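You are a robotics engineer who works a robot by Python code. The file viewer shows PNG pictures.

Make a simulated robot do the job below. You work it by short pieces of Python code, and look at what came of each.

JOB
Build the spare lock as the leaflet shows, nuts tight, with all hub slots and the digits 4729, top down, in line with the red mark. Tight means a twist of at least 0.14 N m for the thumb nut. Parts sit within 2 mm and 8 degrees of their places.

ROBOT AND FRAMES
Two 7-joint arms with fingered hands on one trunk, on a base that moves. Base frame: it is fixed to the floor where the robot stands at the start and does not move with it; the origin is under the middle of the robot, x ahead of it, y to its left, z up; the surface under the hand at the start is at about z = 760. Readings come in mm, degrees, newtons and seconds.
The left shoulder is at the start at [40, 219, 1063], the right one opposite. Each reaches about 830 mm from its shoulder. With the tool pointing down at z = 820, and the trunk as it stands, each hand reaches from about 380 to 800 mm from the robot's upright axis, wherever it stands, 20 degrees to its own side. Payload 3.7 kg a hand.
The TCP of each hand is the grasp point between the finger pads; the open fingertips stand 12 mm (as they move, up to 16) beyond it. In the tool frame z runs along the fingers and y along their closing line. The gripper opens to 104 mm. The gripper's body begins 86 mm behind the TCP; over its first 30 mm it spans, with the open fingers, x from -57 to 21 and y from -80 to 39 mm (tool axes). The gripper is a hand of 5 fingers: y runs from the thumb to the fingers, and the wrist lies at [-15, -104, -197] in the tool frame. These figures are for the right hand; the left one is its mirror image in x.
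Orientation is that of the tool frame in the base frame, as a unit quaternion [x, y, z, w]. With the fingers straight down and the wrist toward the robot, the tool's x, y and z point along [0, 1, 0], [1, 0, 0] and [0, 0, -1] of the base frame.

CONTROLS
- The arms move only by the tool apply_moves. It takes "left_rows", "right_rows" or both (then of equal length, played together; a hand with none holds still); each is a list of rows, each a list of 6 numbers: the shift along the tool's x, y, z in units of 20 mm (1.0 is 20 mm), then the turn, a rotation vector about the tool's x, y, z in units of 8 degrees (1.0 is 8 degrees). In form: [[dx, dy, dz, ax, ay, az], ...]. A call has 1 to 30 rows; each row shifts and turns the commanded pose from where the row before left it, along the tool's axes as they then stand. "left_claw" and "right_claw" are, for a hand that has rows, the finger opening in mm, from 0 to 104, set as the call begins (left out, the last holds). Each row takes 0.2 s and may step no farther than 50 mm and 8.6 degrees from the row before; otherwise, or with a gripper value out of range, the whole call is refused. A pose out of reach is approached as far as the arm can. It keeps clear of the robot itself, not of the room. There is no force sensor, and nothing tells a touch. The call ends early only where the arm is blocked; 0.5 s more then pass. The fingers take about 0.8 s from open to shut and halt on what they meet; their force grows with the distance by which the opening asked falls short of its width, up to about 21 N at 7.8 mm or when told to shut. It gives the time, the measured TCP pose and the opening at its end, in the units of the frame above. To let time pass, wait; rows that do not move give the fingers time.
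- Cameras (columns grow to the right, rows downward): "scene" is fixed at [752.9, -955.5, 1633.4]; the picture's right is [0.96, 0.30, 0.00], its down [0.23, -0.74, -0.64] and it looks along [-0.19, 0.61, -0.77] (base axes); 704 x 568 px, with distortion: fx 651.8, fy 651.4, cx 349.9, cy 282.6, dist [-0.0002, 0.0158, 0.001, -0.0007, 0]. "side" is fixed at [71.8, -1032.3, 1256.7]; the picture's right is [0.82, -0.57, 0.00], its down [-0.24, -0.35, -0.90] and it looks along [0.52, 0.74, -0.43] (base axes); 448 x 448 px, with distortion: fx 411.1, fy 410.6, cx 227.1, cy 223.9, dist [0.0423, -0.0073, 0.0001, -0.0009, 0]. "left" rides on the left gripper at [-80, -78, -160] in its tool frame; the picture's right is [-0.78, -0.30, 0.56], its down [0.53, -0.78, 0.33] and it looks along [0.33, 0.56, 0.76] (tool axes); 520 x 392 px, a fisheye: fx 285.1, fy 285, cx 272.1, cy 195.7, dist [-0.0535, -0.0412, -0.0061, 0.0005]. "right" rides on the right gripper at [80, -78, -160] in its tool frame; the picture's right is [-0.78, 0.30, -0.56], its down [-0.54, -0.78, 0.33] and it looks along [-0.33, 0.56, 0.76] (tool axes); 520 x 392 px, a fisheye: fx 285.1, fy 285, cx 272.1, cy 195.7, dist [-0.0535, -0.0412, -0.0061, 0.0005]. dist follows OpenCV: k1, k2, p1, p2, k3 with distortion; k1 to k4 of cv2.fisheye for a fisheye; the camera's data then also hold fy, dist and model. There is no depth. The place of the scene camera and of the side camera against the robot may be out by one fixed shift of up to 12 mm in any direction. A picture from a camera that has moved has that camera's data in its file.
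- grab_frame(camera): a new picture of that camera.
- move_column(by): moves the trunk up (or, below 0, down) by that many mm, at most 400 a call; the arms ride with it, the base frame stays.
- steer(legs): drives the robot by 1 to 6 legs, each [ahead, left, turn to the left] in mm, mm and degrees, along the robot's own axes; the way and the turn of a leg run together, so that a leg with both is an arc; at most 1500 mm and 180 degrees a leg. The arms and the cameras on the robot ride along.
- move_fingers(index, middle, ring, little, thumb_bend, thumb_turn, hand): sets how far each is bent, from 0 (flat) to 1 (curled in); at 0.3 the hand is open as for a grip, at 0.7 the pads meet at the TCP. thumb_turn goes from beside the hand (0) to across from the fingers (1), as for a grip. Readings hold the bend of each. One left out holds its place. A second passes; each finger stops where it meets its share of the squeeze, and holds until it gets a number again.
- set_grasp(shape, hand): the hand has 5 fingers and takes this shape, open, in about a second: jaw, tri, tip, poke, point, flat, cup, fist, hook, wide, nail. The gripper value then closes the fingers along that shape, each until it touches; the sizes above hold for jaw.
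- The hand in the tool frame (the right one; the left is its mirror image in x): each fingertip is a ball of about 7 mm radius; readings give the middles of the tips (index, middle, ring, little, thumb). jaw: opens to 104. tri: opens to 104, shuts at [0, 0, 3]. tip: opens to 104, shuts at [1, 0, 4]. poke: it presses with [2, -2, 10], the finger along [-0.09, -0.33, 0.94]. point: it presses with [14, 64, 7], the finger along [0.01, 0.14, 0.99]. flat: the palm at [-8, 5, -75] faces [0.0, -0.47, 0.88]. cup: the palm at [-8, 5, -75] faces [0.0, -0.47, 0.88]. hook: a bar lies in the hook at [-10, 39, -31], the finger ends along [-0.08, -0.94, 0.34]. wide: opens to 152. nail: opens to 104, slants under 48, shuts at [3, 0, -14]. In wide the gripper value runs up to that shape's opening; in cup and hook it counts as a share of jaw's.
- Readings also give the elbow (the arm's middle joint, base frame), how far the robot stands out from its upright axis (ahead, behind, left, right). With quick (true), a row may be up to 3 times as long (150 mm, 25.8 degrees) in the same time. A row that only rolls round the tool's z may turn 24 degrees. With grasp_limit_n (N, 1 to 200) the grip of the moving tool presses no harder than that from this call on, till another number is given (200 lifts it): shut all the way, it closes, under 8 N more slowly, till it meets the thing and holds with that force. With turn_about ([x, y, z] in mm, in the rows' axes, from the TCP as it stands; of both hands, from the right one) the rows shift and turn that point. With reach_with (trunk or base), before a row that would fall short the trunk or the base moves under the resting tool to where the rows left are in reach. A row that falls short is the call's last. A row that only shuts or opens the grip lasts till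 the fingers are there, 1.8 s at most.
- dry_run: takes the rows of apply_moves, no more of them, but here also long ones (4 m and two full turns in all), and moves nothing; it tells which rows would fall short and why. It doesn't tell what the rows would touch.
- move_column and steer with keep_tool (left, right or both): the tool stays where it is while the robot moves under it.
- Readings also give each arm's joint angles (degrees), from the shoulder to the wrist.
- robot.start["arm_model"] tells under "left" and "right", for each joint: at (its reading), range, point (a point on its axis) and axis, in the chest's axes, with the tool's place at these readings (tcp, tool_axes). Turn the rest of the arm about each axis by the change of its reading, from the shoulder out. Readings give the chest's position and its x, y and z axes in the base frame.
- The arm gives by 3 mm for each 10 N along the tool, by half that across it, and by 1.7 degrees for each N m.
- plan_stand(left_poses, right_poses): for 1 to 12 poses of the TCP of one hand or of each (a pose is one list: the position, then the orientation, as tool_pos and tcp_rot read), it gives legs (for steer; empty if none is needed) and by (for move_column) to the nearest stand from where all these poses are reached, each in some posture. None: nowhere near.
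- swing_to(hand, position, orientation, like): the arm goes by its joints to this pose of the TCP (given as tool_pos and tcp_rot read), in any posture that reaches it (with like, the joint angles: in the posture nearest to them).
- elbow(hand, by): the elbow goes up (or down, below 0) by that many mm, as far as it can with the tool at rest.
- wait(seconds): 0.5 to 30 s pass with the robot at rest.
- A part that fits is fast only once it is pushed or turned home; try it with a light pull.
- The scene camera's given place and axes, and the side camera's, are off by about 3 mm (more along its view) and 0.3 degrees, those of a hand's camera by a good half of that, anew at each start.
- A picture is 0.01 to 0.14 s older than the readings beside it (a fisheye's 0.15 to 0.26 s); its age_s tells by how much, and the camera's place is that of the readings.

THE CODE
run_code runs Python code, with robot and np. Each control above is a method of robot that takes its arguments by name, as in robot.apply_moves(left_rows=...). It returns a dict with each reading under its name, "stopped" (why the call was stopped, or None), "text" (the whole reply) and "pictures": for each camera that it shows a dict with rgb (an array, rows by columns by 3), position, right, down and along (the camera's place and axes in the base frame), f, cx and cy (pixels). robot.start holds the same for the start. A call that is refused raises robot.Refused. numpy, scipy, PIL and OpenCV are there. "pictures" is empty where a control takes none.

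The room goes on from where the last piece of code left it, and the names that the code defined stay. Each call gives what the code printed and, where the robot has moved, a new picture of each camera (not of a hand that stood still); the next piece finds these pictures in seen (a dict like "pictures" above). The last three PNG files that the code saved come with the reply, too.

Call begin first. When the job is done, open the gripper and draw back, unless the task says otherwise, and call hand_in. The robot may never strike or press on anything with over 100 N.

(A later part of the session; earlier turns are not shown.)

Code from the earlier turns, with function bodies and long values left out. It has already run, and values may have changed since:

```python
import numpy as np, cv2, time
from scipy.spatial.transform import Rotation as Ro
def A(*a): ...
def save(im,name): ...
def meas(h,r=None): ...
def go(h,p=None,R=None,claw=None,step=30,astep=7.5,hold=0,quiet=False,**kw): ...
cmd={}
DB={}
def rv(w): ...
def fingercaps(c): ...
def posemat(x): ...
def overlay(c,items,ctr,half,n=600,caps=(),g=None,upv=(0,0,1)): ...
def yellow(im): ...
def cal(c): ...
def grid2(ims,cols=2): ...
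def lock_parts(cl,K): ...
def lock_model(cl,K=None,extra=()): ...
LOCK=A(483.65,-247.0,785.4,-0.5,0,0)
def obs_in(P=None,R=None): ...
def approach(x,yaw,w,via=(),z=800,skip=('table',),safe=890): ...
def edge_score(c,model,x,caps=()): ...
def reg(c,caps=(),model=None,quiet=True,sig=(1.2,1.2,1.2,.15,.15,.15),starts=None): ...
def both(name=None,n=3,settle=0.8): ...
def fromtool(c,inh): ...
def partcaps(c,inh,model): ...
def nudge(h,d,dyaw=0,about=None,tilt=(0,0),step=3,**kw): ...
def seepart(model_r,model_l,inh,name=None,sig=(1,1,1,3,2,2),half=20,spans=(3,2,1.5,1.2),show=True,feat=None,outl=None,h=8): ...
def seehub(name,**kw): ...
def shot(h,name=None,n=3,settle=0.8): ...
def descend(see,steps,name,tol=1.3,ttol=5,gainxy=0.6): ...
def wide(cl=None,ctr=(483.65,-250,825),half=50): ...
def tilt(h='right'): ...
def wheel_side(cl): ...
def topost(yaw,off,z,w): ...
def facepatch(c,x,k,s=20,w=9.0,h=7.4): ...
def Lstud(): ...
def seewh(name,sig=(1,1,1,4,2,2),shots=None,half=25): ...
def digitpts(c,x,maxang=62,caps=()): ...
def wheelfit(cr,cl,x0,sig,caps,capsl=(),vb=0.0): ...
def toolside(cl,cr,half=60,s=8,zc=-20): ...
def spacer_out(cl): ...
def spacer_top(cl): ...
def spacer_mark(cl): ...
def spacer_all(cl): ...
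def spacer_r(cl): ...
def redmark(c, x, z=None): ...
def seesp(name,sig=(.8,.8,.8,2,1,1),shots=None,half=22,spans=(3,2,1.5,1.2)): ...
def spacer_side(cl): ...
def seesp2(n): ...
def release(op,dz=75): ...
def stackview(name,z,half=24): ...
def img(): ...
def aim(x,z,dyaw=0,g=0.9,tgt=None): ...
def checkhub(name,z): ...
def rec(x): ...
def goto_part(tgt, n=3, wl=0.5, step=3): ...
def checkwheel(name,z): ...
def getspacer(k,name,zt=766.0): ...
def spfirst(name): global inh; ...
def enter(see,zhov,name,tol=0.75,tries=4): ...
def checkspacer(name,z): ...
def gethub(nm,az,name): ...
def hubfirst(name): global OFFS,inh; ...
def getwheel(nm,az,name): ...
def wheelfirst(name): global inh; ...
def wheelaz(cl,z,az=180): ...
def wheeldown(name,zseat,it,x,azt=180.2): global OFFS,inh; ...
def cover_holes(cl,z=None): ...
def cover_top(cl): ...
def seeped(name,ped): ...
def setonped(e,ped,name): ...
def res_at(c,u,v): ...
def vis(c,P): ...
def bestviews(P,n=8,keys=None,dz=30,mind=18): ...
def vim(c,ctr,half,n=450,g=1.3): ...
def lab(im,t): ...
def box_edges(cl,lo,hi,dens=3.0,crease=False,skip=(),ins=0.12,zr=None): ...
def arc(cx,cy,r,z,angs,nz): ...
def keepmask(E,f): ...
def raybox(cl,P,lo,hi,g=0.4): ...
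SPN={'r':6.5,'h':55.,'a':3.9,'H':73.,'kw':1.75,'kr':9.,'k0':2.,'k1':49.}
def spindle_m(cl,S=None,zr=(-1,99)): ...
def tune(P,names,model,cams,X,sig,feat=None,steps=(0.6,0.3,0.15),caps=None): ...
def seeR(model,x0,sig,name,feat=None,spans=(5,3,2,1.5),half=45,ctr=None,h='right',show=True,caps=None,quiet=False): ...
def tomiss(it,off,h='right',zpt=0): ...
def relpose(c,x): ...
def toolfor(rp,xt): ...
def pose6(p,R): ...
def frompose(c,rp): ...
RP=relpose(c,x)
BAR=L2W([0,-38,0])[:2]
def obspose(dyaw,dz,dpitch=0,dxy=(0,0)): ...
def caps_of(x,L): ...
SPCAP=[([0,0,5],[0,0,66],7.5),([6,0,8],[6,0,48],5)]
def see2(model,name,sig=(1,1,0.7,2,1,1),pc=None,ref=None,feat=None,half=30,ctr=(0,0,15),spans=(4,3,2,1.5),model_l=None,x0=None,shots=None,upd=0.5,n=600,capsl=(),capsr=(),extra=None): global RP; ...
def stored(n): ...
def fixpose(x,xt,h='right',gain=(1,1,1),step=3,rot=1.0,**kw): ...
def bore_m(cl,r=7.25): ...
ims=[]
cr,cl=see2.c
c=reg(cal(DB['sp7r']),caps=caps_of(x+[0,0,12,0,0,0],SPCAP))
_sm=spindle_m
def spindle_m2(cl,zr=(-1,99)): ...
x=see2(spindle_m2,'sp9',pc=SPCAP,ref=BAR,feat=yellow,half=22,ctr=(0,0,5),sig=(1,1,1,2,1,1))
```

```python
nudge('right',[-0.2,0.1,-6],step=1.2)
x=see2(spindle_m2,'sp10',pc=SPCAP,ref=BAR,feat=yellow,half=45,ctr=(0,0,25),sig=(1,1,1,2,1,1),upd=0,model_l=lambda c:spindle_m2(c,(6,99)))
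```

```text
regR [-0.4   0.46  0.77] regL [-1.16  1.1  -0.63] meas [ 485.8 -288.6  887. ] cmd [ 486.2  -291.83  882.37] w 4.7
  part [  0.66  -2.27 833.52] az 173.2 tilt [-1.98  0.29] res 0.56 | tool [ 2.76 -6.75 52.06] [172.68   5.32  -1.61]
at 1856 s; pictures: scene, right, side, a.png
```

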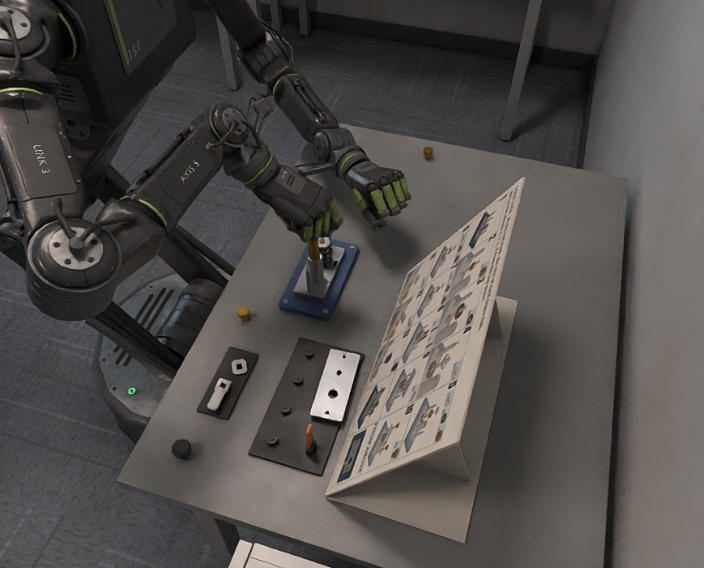

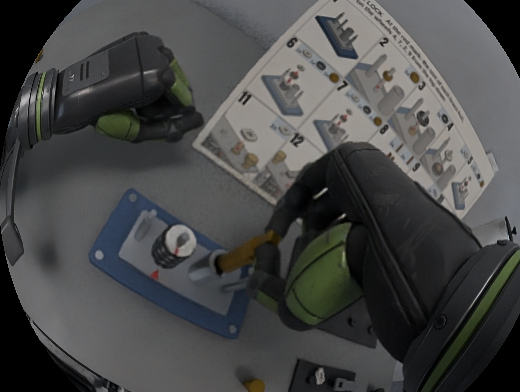

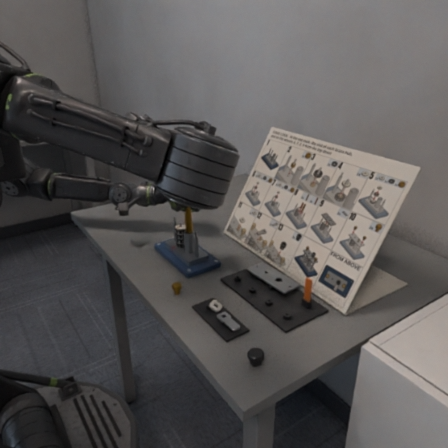

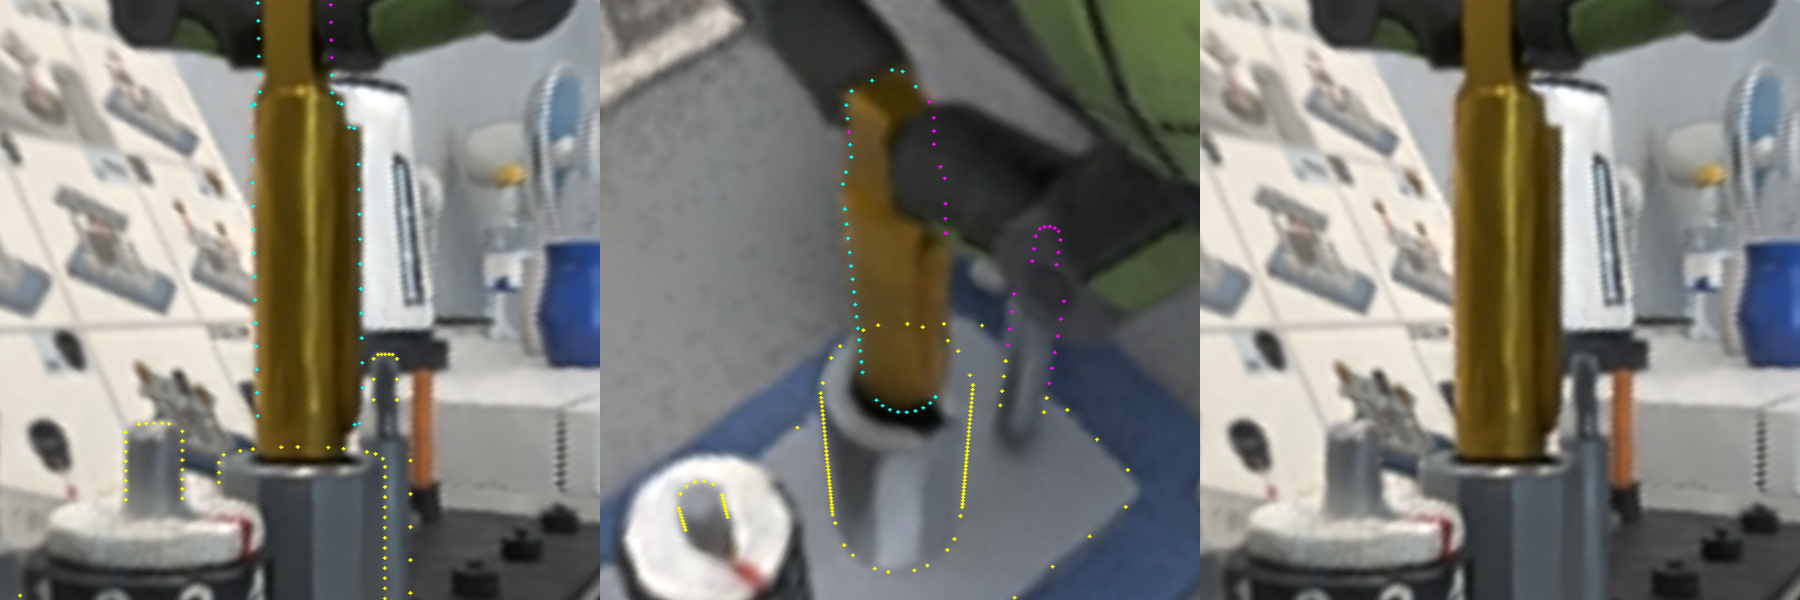

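```python
cr,cl=see2.c
i0=overlay(cr,[(bore_m,LOCK,(255,0,0))],A([*BAR,836]),16,600); i1=overlay(cl,[(bore_m,LOCK,(255,0,0))],A([*BAR,836]),16,600)
nudge('right',[0,0,4.3],step=1.5)
x=see2(spindle_m,'sp11',pc=SPCAP,ref=BAR,feat=None,half=16,ctr=(0,0,1),sig=(1,1,1,2,1,1),upd=0,x0=A([BAR[0]+0.6,BAR[1]-2,836.5,178,-1.5,0.3]))
cr,cl=see2.c
i2=overlay(cr,[(bore_m,LOCK,(255,0,0))],A([*BAR,836]),16,600)
save(grid2([i0,i1,i2]+see2.ims,3),'a.png')
```

```text
regR [-0.89  1.35  0.96] regL [-1.2   1.11 -0.7 ] meas [ 485.7 -288.4  888.1] cmd [ 486.2  -291.83  886.67] w 4.2
  part [  2.53  -2.43 834.82] az 177.9 tilt [-1.76 -1.88] res 0.47 | tool [ 3.31 -5.2  51.57] [177.37   3.1   -1.41]
at 1858 s; pictures: scene, side, a.png
```

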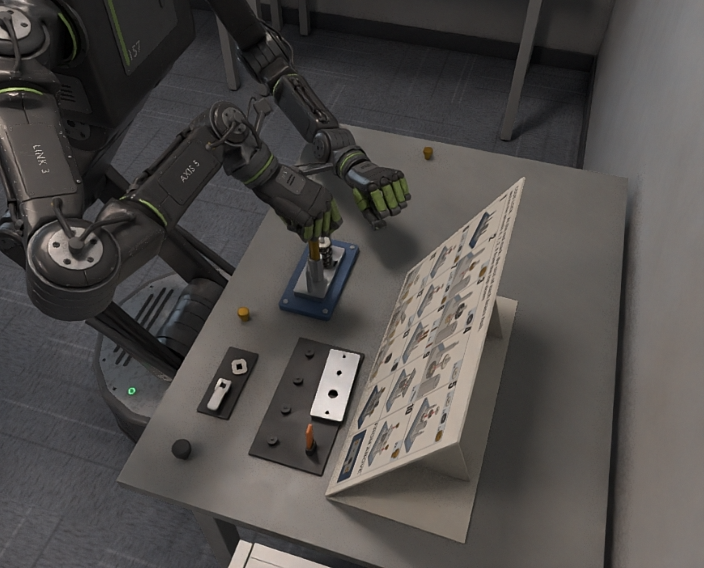

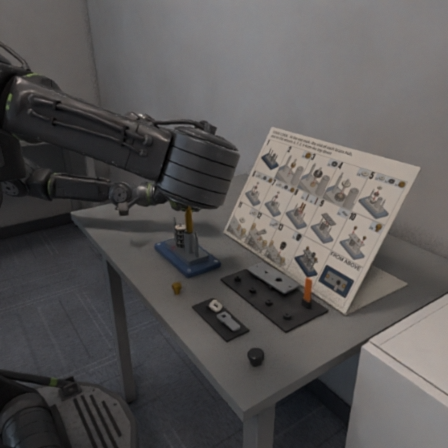

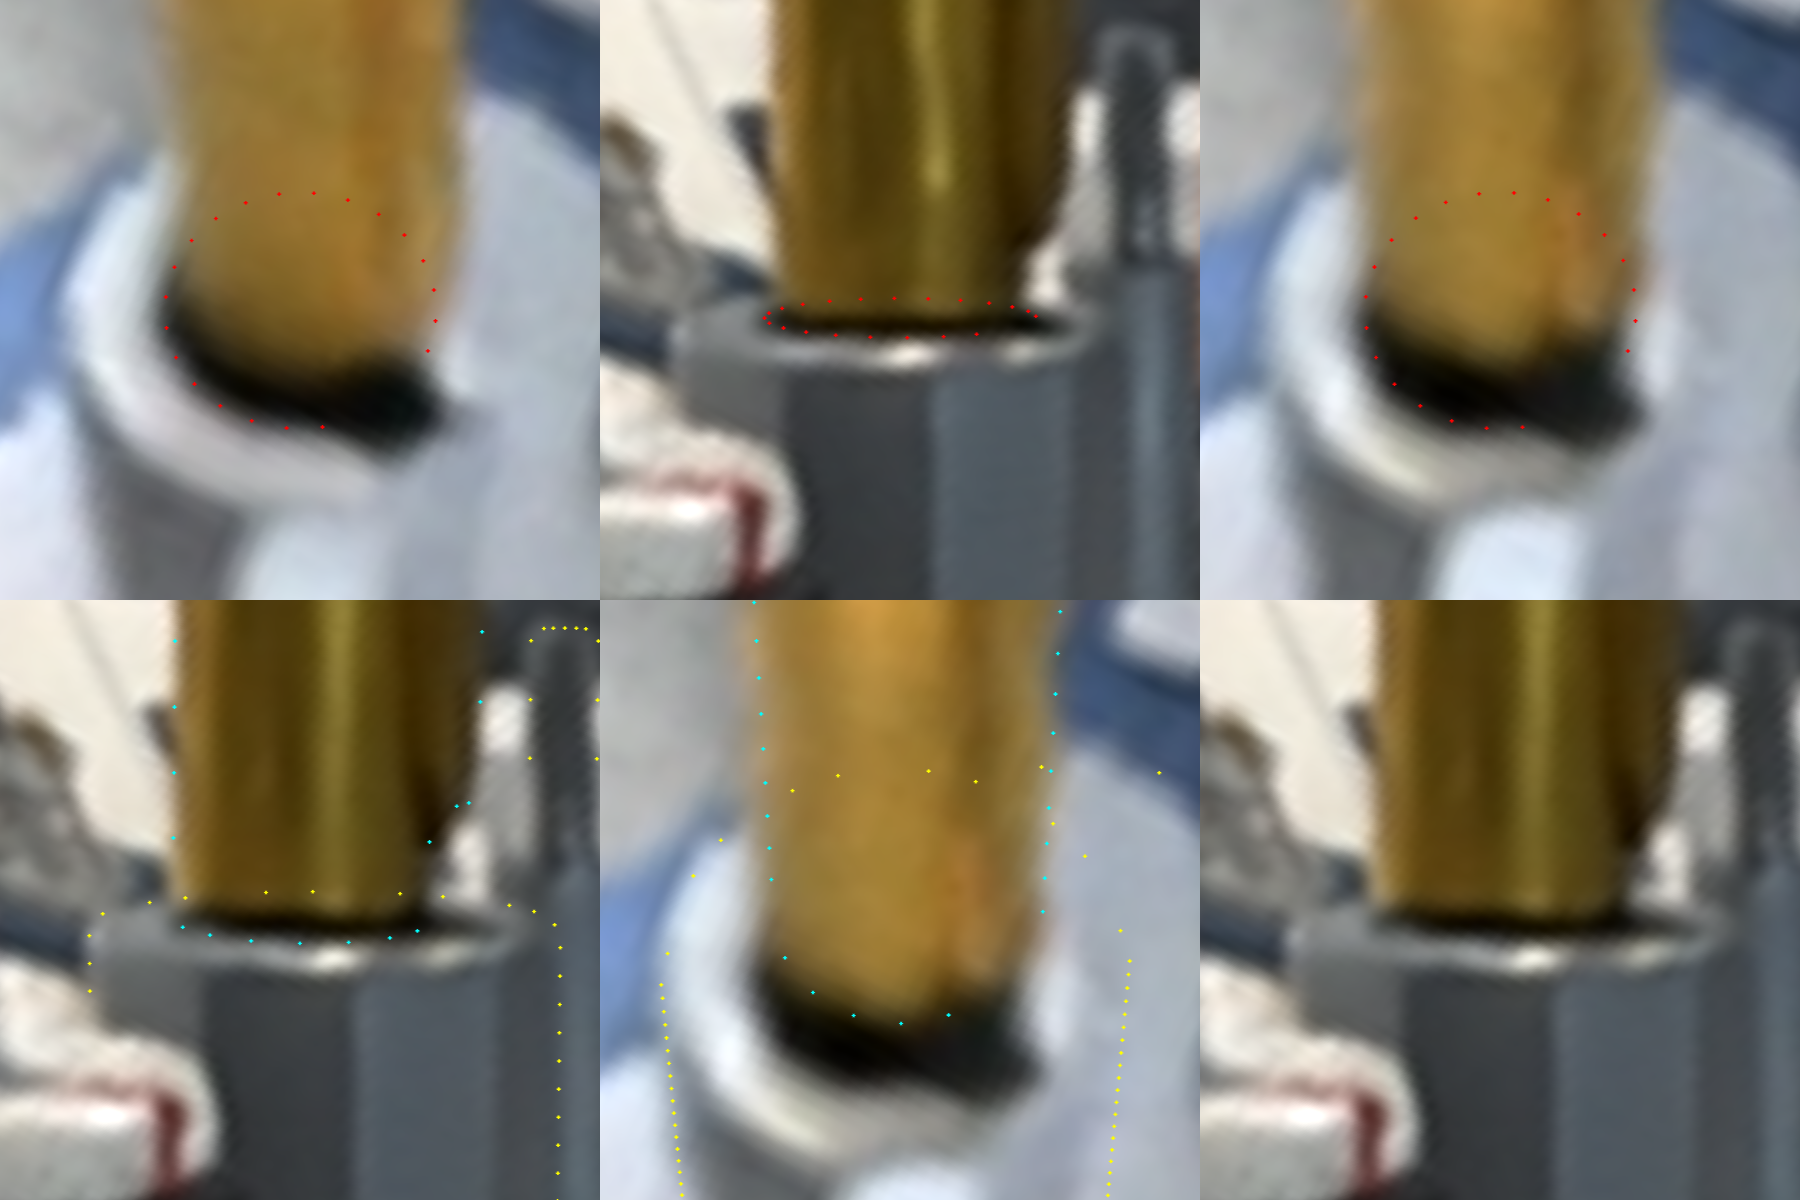

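```python
def spz(name,x0,half=16):
    x=see2(spindle_m,name,pc=SPCAP,ref=BAR,feat=None,half=half,ctr=(0,0,1),sig=(1,1,0.5,1.5,0.7,0.7),upd=0.5,x0=x0,spans=(3,2,1.5),model_l=lambda c:spindle_m(c,zr=(3,99)))
    cr,cl=see2.c
    i2=overlay(cr,[(bore_m,LOCK,(255,0,0))],A([*BAR,836]),16,600); i1=overlay(cl,[(bore_m,LOCK,(255,0,0))],A([*BAR,836]),16,600)
    i3=overlay(cl,[(spindle_m,x)],A([*BAR,865]),50,600)
    save(grid2([i2,i1,i3,see2.ims[1],see2.ims[0],overlay(cr,[(spindle_m,x)],A([*BAR,865]),40,600)],3),'a.png')
    return x
nudge('right',[-2.1,1.9,0.6],step=1.5)
x=spz('sp12',A([*BAR,836.2,179,-1.5,-0.8]))
```

```text
regR [-0.87 -0.18 -0.33] regL [-1.2   1.11 -0.7 ] meas [ 482.7 -289.2  886.7] cmd [ 484.1  -289.93  887.27] w 4.2
  part [ -1.43   0.43 834.94] az 181.8 tilt [-0.53 -0.61] res 0.42 | tool [ 4.1  -6.67 52.04] [-178.79    4.35   -0.2 ]
at 1860 s; pictures: scene, side, a.png
```

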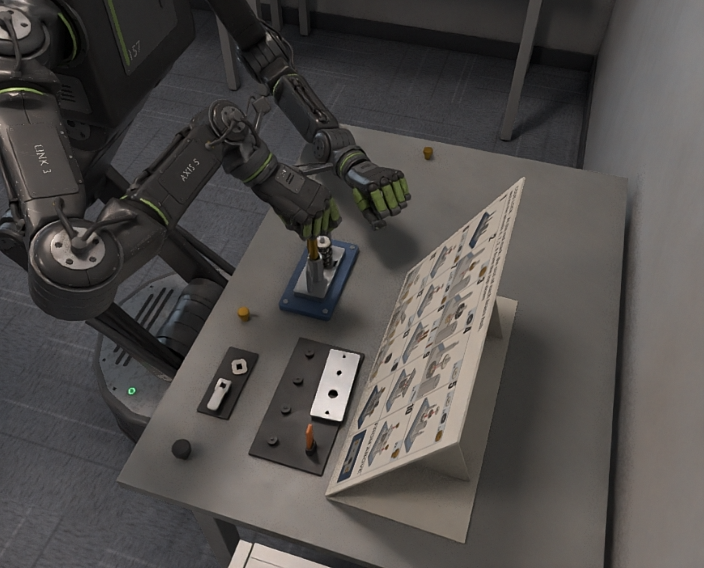

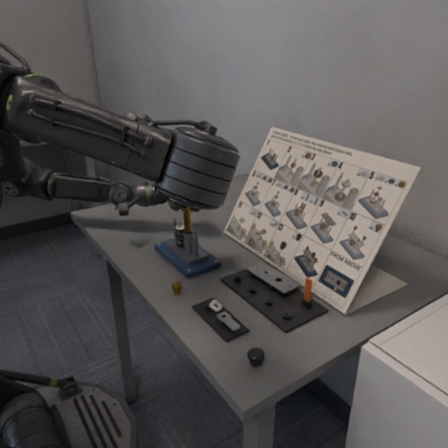

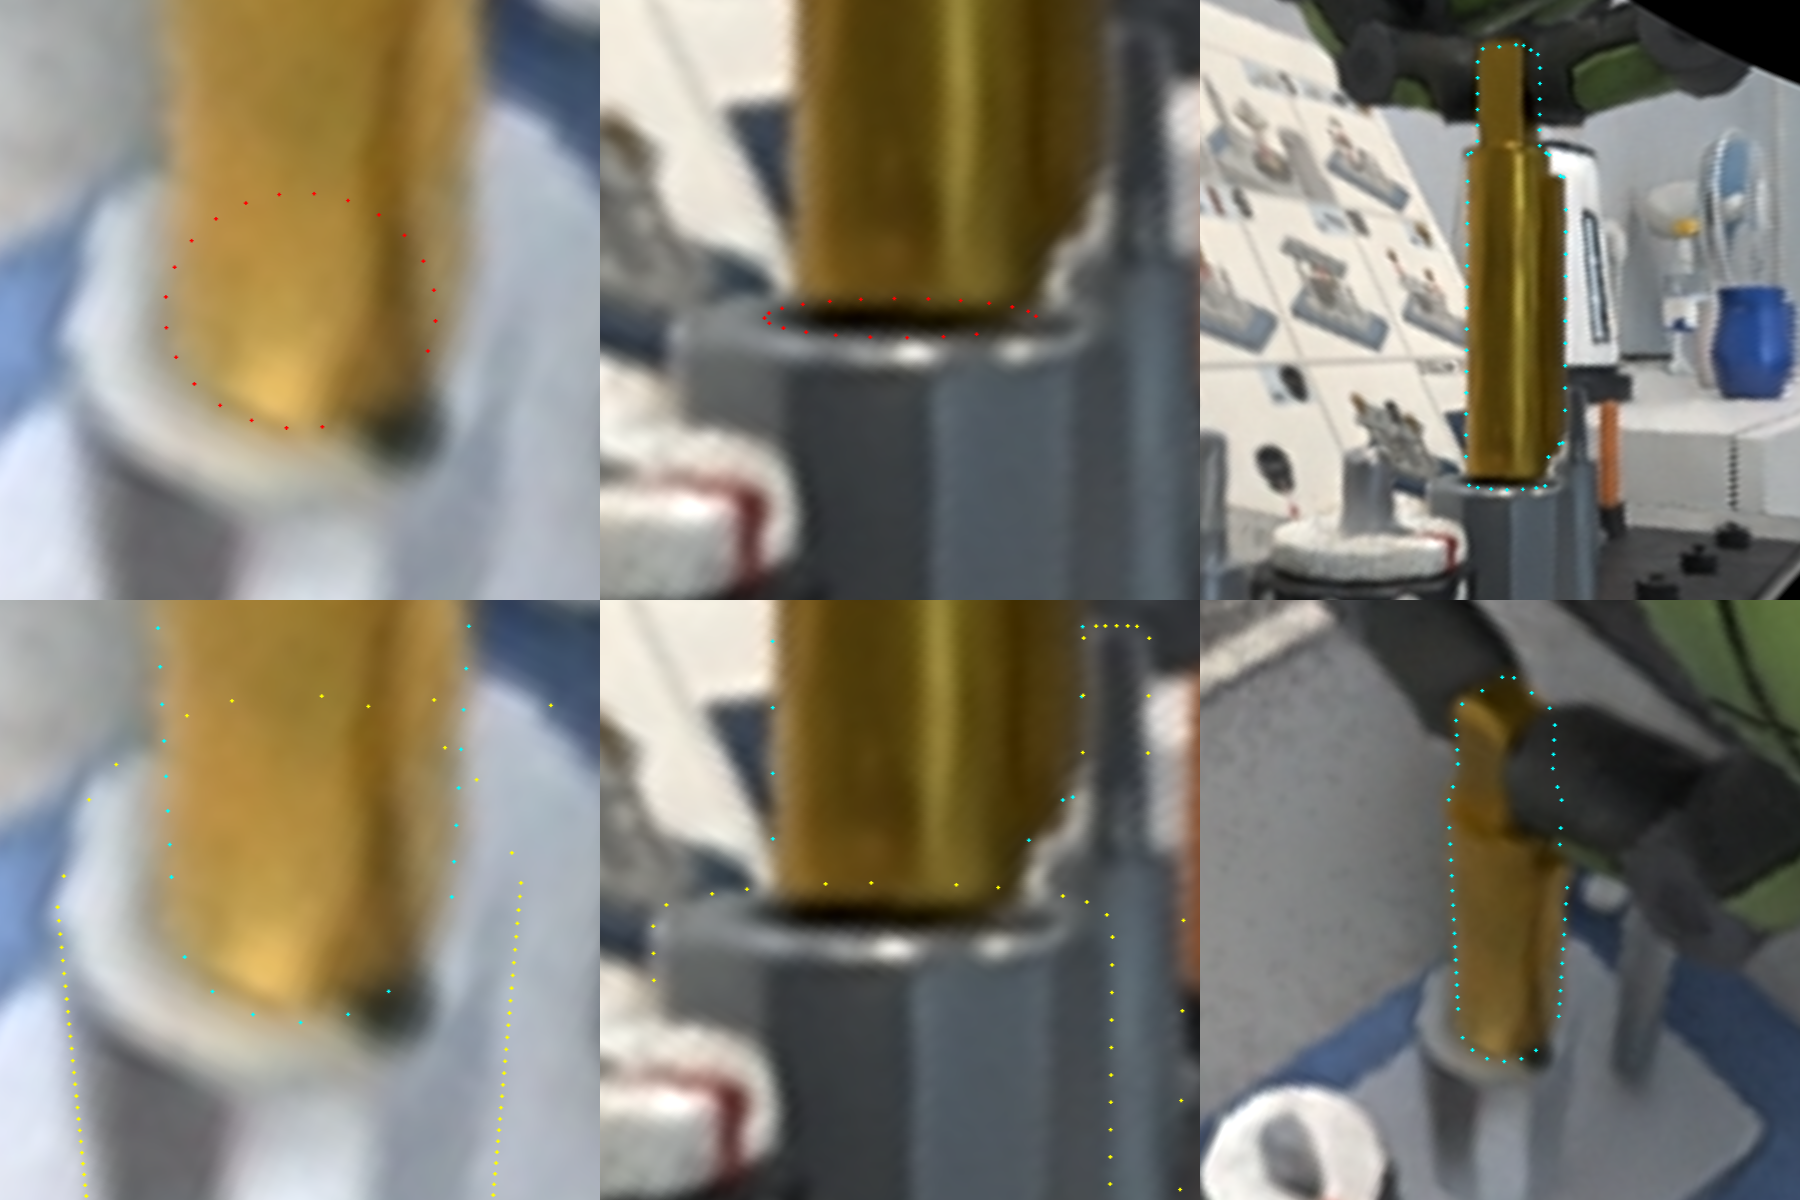

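```python
nudge('right',[1.3,-0.8,0],-1,about=RP[0],step=1.5)
x=spz('sp13',A([*BAR,836.5,180,-0.5,-0.6]))
```

```text
regR [-0.16 -0.31  0.64] regL [-1.25  1.13 -0.6 ] meas [ 484.1 -289.7  889.3] cmd [ 485.32 -290.76  887.27] w 4.2
  part [ -0.13  -1.19 835.62] az 181.7 tilt [-1.01 -0.5 ] res 0.43 | tool [ 3.05 -6.19 52.57] [-177.91    4.43   -0.58]
at 1862 s; pictures: scene, side, a.png
```

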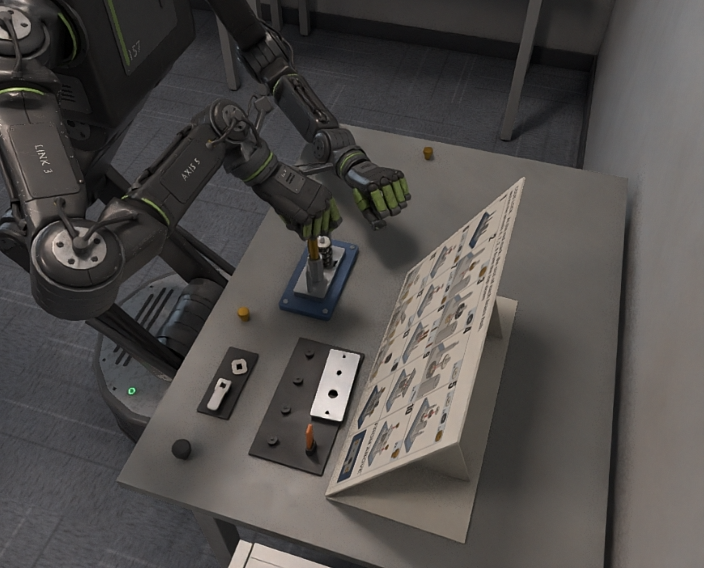

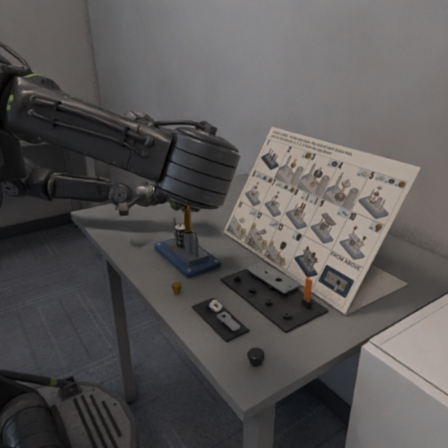

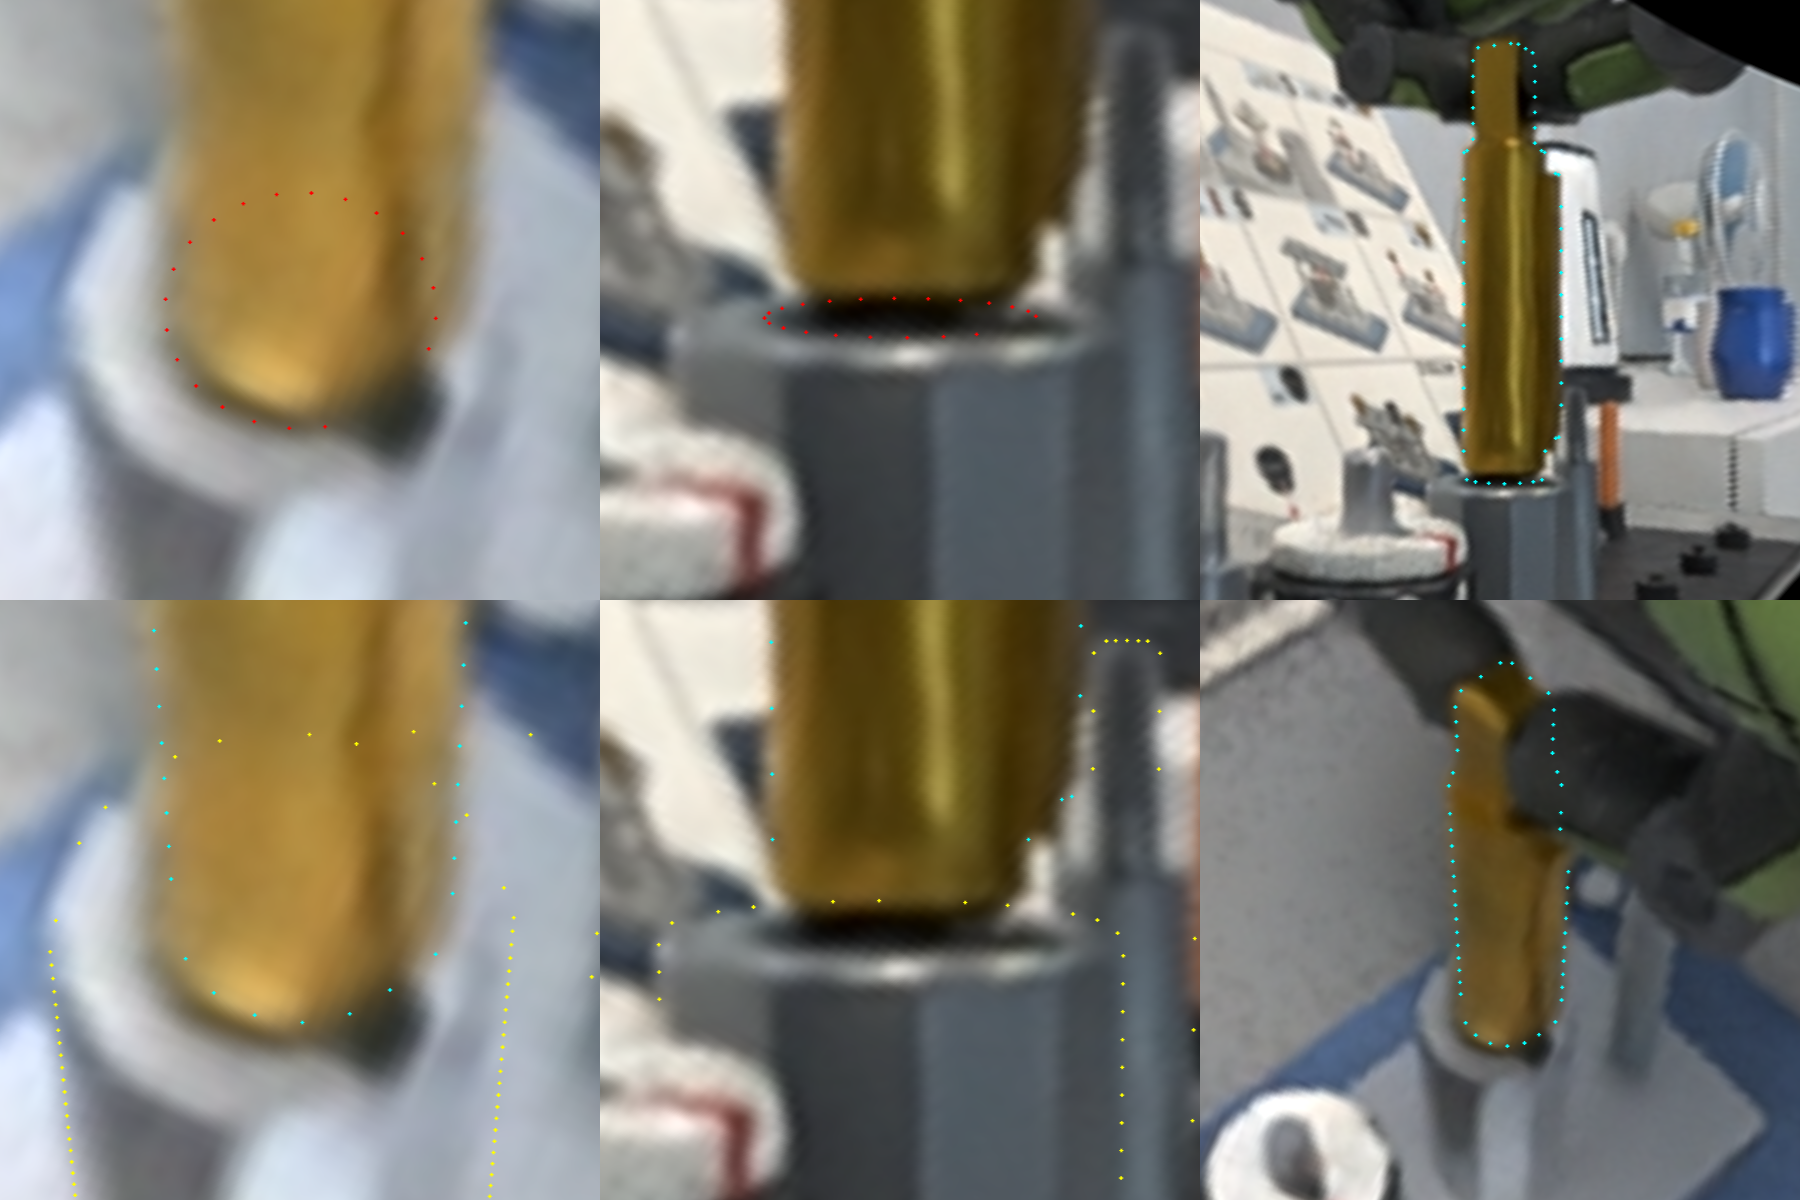

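```python
nudge('right',[0.3,-0.1,-4],step=1.0)
x=spz('sp14',A([*BAR,832.5,181,-0.8,-0.5]))
```

```text
regR [-0.91 -0.12  0.68] regL [-1.19  1.08 -0.7 ] meas [ 484.  -289.6  884.4] cmd [ 485.62 -290.86  883.27] w 4.2
  part [  0.06  -0.47 831.81] az 181.9 tilt [-0.3 -0.6] res 0.47 | tool [ 4.27 -6.44 51.86] [-177.71    4.38    0.16]
at 1865 s; pictures: scene, right, side, a.png
```

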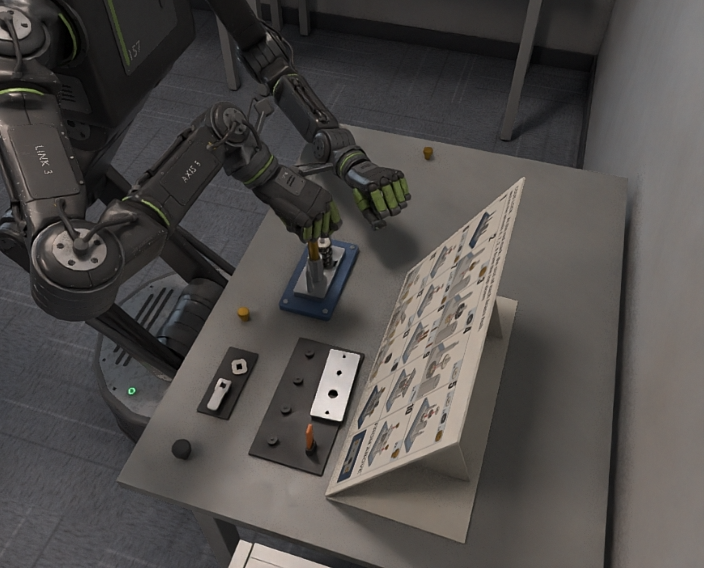

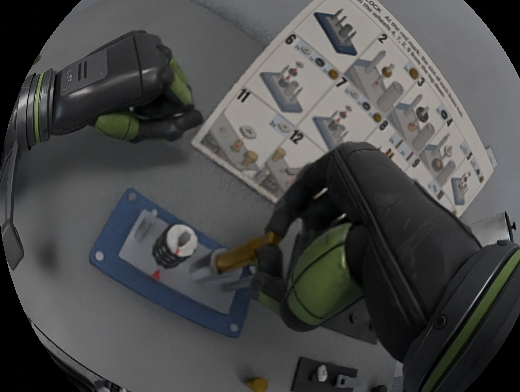

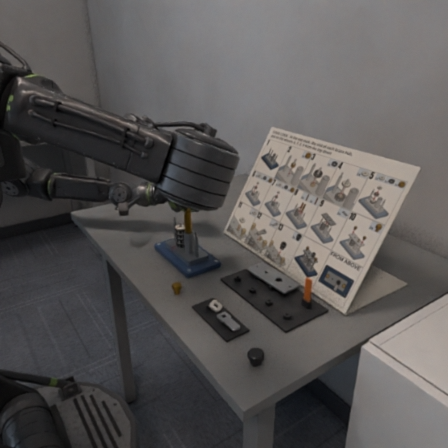

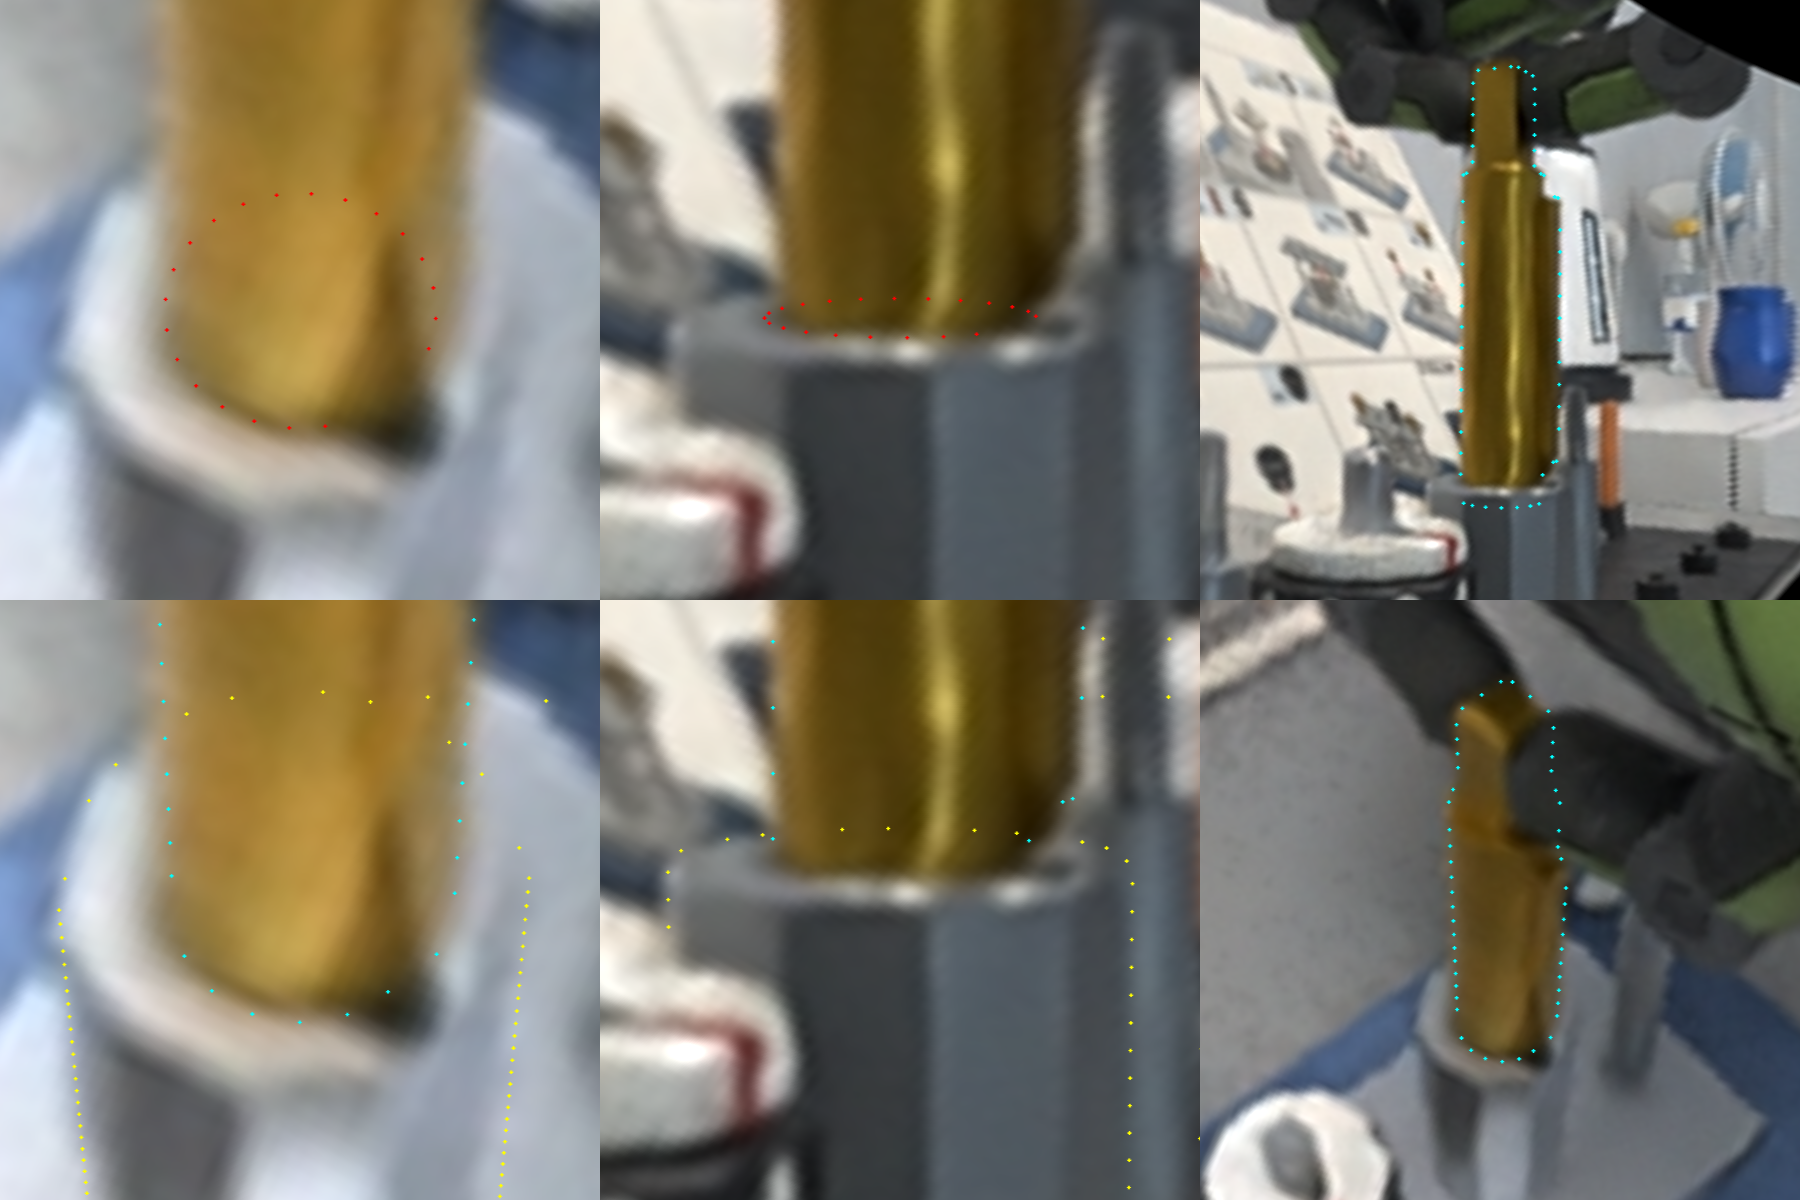

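```python
def spin_step(dz,name,x):
    nudge('right',[0,0,-dz],step=1.5)
    z=x[2]-dz
    m=lambda c:spindle_m(c,zr=(837.5-z,99))
    x1=see2(m,name,pc=SPCAP,ref=BAR,half=45,ctr=(0,0,50),sig=(0.3,0.3,1.2,1.5,0.7,0.7),upd=0.3,x0=A([*BAR,z,180.5,x[4]*0.5,x[5]*0.5]),spans=(4,3,2,1.5),n=450)
    return x1
nudge('right',[0.2,-0.2,0],-1.5,about=RP[0],step=1.5)
ims=[]
for i,dz in enumerate([4,4,5]):
    zp=x[2]; x=spin_step(dz,'sp15%d'%i,x); ims+=see2.ims[:2]
    if meas('right')[0][2]-cmd['right'][0][2]>3.8 or x[2]>zp-dz+2.2: print('lag'); break
save(grid2(ims,4),'a.png')
```

```text
regR [-0.58 -0.29 -0.07] regL [-1.18  1.04 -0.69] meas [ 484.9 -288.8  880.1] cmd [ 485.71 -291.11  879.27] w 3.8
  part [  0.38  -0.17 827.13] az 181.2 tilt [-0.33 -0.61] res 0.44 | tool [ 3.98 -5.93 53.17] [-176.89    4.23    0.07]
regR [-0.16 -0.62  0.25] regL [-1.2   1.06 -0.68] meas [ 484.3 -290.2  876.8] cmd [ 485.71 -291.11  875.27] w 3.8
  part [  0.2   -0.21 824.06] az 180.4 tilt [ 0.05 -1.1 ] res 0.43 | tool [ 4.64 -5.62 52.6 ] [-177.76    3.71    0.46]
regR [-0.62  0.57  0.42] regL [-1.23  1.06 -0.66] meas [ 485.  -289.5  870.8] cmd [ 485.71 -291.11  870.27] w 3.8
  part [  0.25  -0.43 818.33] az 181.4 tilt [-0.25 -0.23] res 0.47 | tool [ 4.41 -6.63 52.61] [-176.72    4.58    0.22]
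at 1872 s; pictures: scene, right, side, a.png
```

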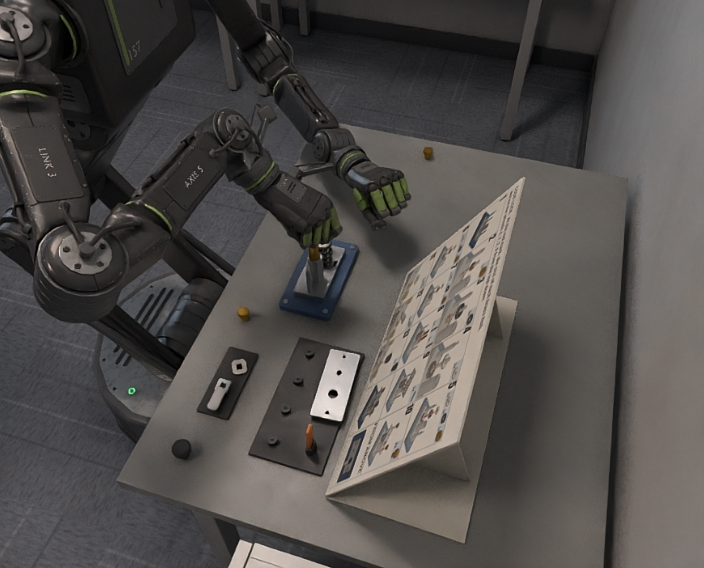

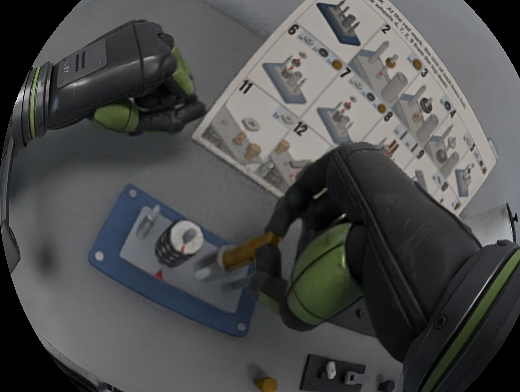

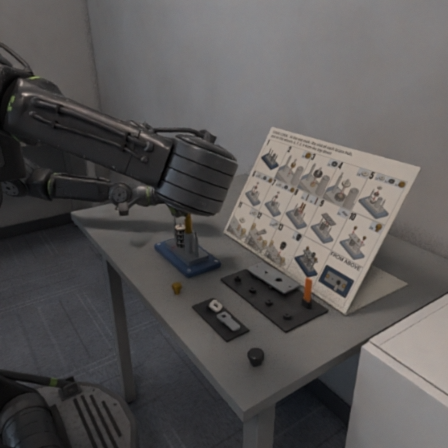

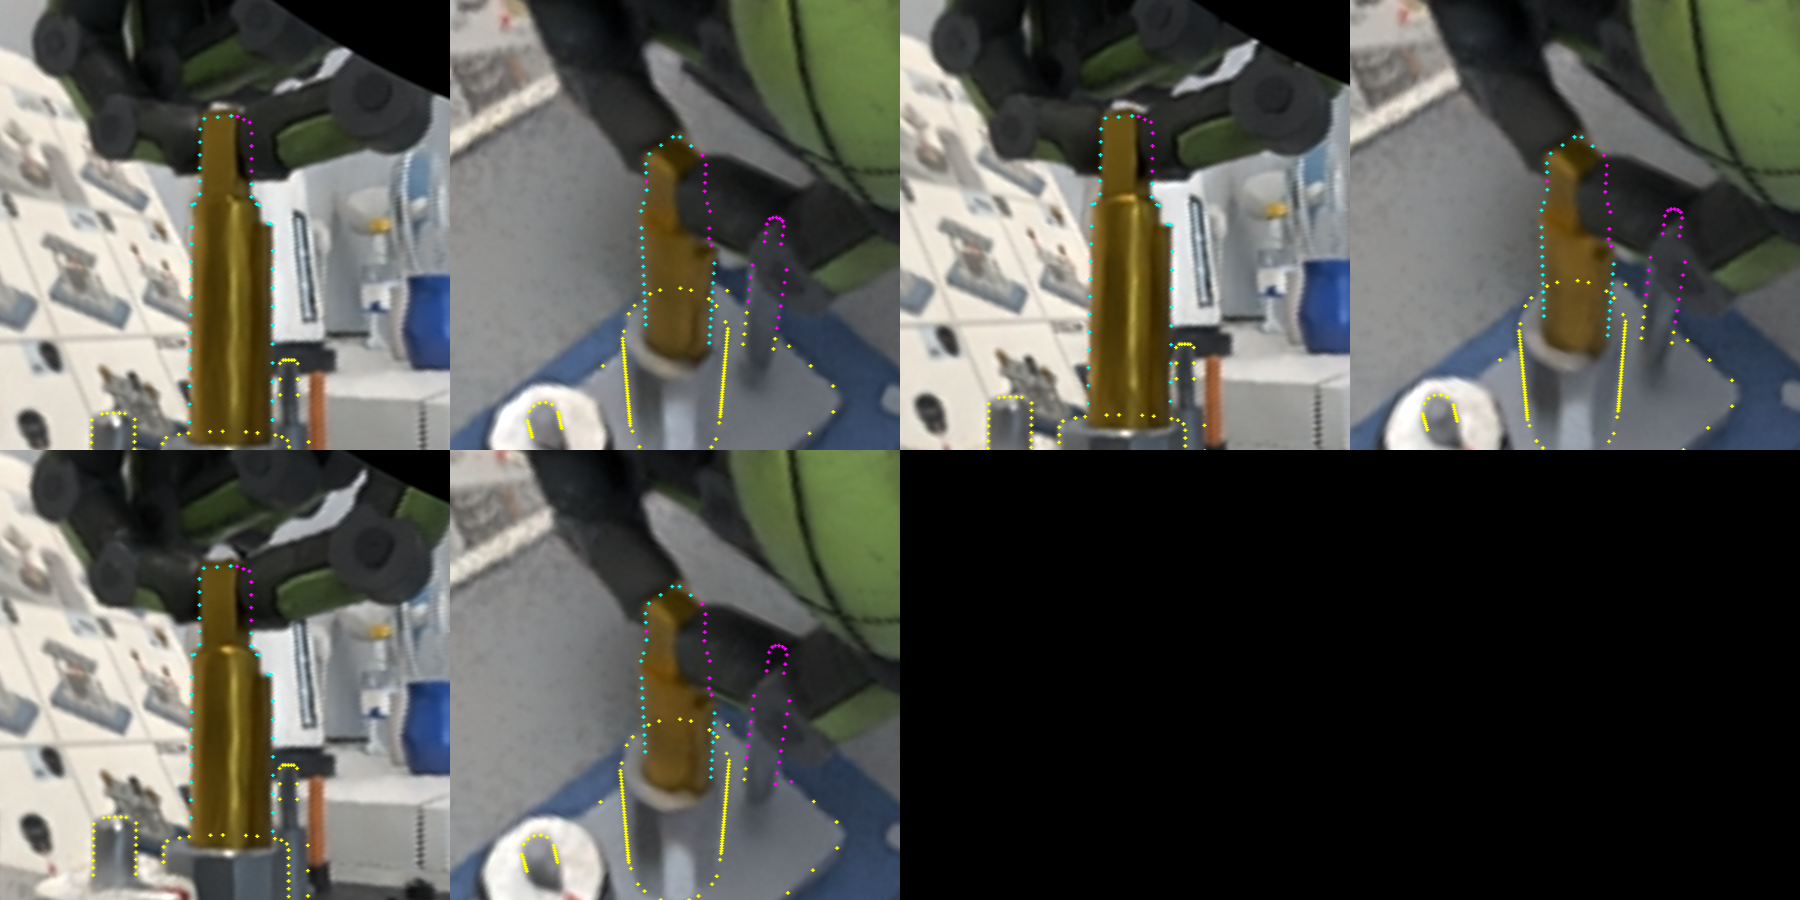

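```python
ims=[]
for i,dz in enumerate([8,8,8,6]):
    zp=x[2]; x=spin_step(dz,'sp16%d'%i,x); ims+=see2.ims[:2]
    if meas('right')[0][2]-cmd['right'][0][2]>3.8 or x[2]>zp-dz+2.2: print('lag'); break
save(grid2(ims,4),'a.png')
```

```text
regR [-1.06 -0.19  0.78] regL [-1.24  1.1  -0.64] meas [ 484.6 -289.   862.9] cmd [ 485.71 -291.11  862.27] w 3.4
  part [  0.49   0.23 810.55] az 181.0 tilt [-0.23 -0.47] res 0.47 | tool [ 4.89 -6.33 51.72] [-177.14    4.37    0.26]
regR [-0.97 -0.64 -0.2 ] regL [-1.19  1.07 -0.68] meas [ 483.1 -289.8  857. ] cmd [ 485.71 -291.11  854.27] w 3.5
  part [  0.28   0.1  804.29] az 182.3 tilt [ 0.11 -0.46] res 0.34 | tool [ 5.01 -5.85 52.42] [-175.8     4.25    0.6 ]
regR [-0.5  -0.28  0.43] regL [-1.22  1.11 -0.67] meas [ 485.3 -289.7  849.6] cmd [ 485.71 -291.11  846.27] w 3.5
  part [ -0.13  -0.09 796.89] az 181.2 tilt [-0.54  0.06] res 0.52 | tool [ 4.43 -6.67 52.2 ] [-176.82    4.77   -0.1 ]
regR [0.33 0.07 0.33] regL [-1.23  1.01 -0.75] meas [ 485.4 -289.3  843.3] cmd [ 485.71 -291.11  840.27] w 3.5
  part [  0.07   0.03 790.2 ] az 180.8 tilt [-0.15 -0.09] res 0.50 | tool [ 4.84 -6.28 52.71] [-177.27    4.73    0.39]
at 1883 s; pictures: scene, right, side, a.png
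```

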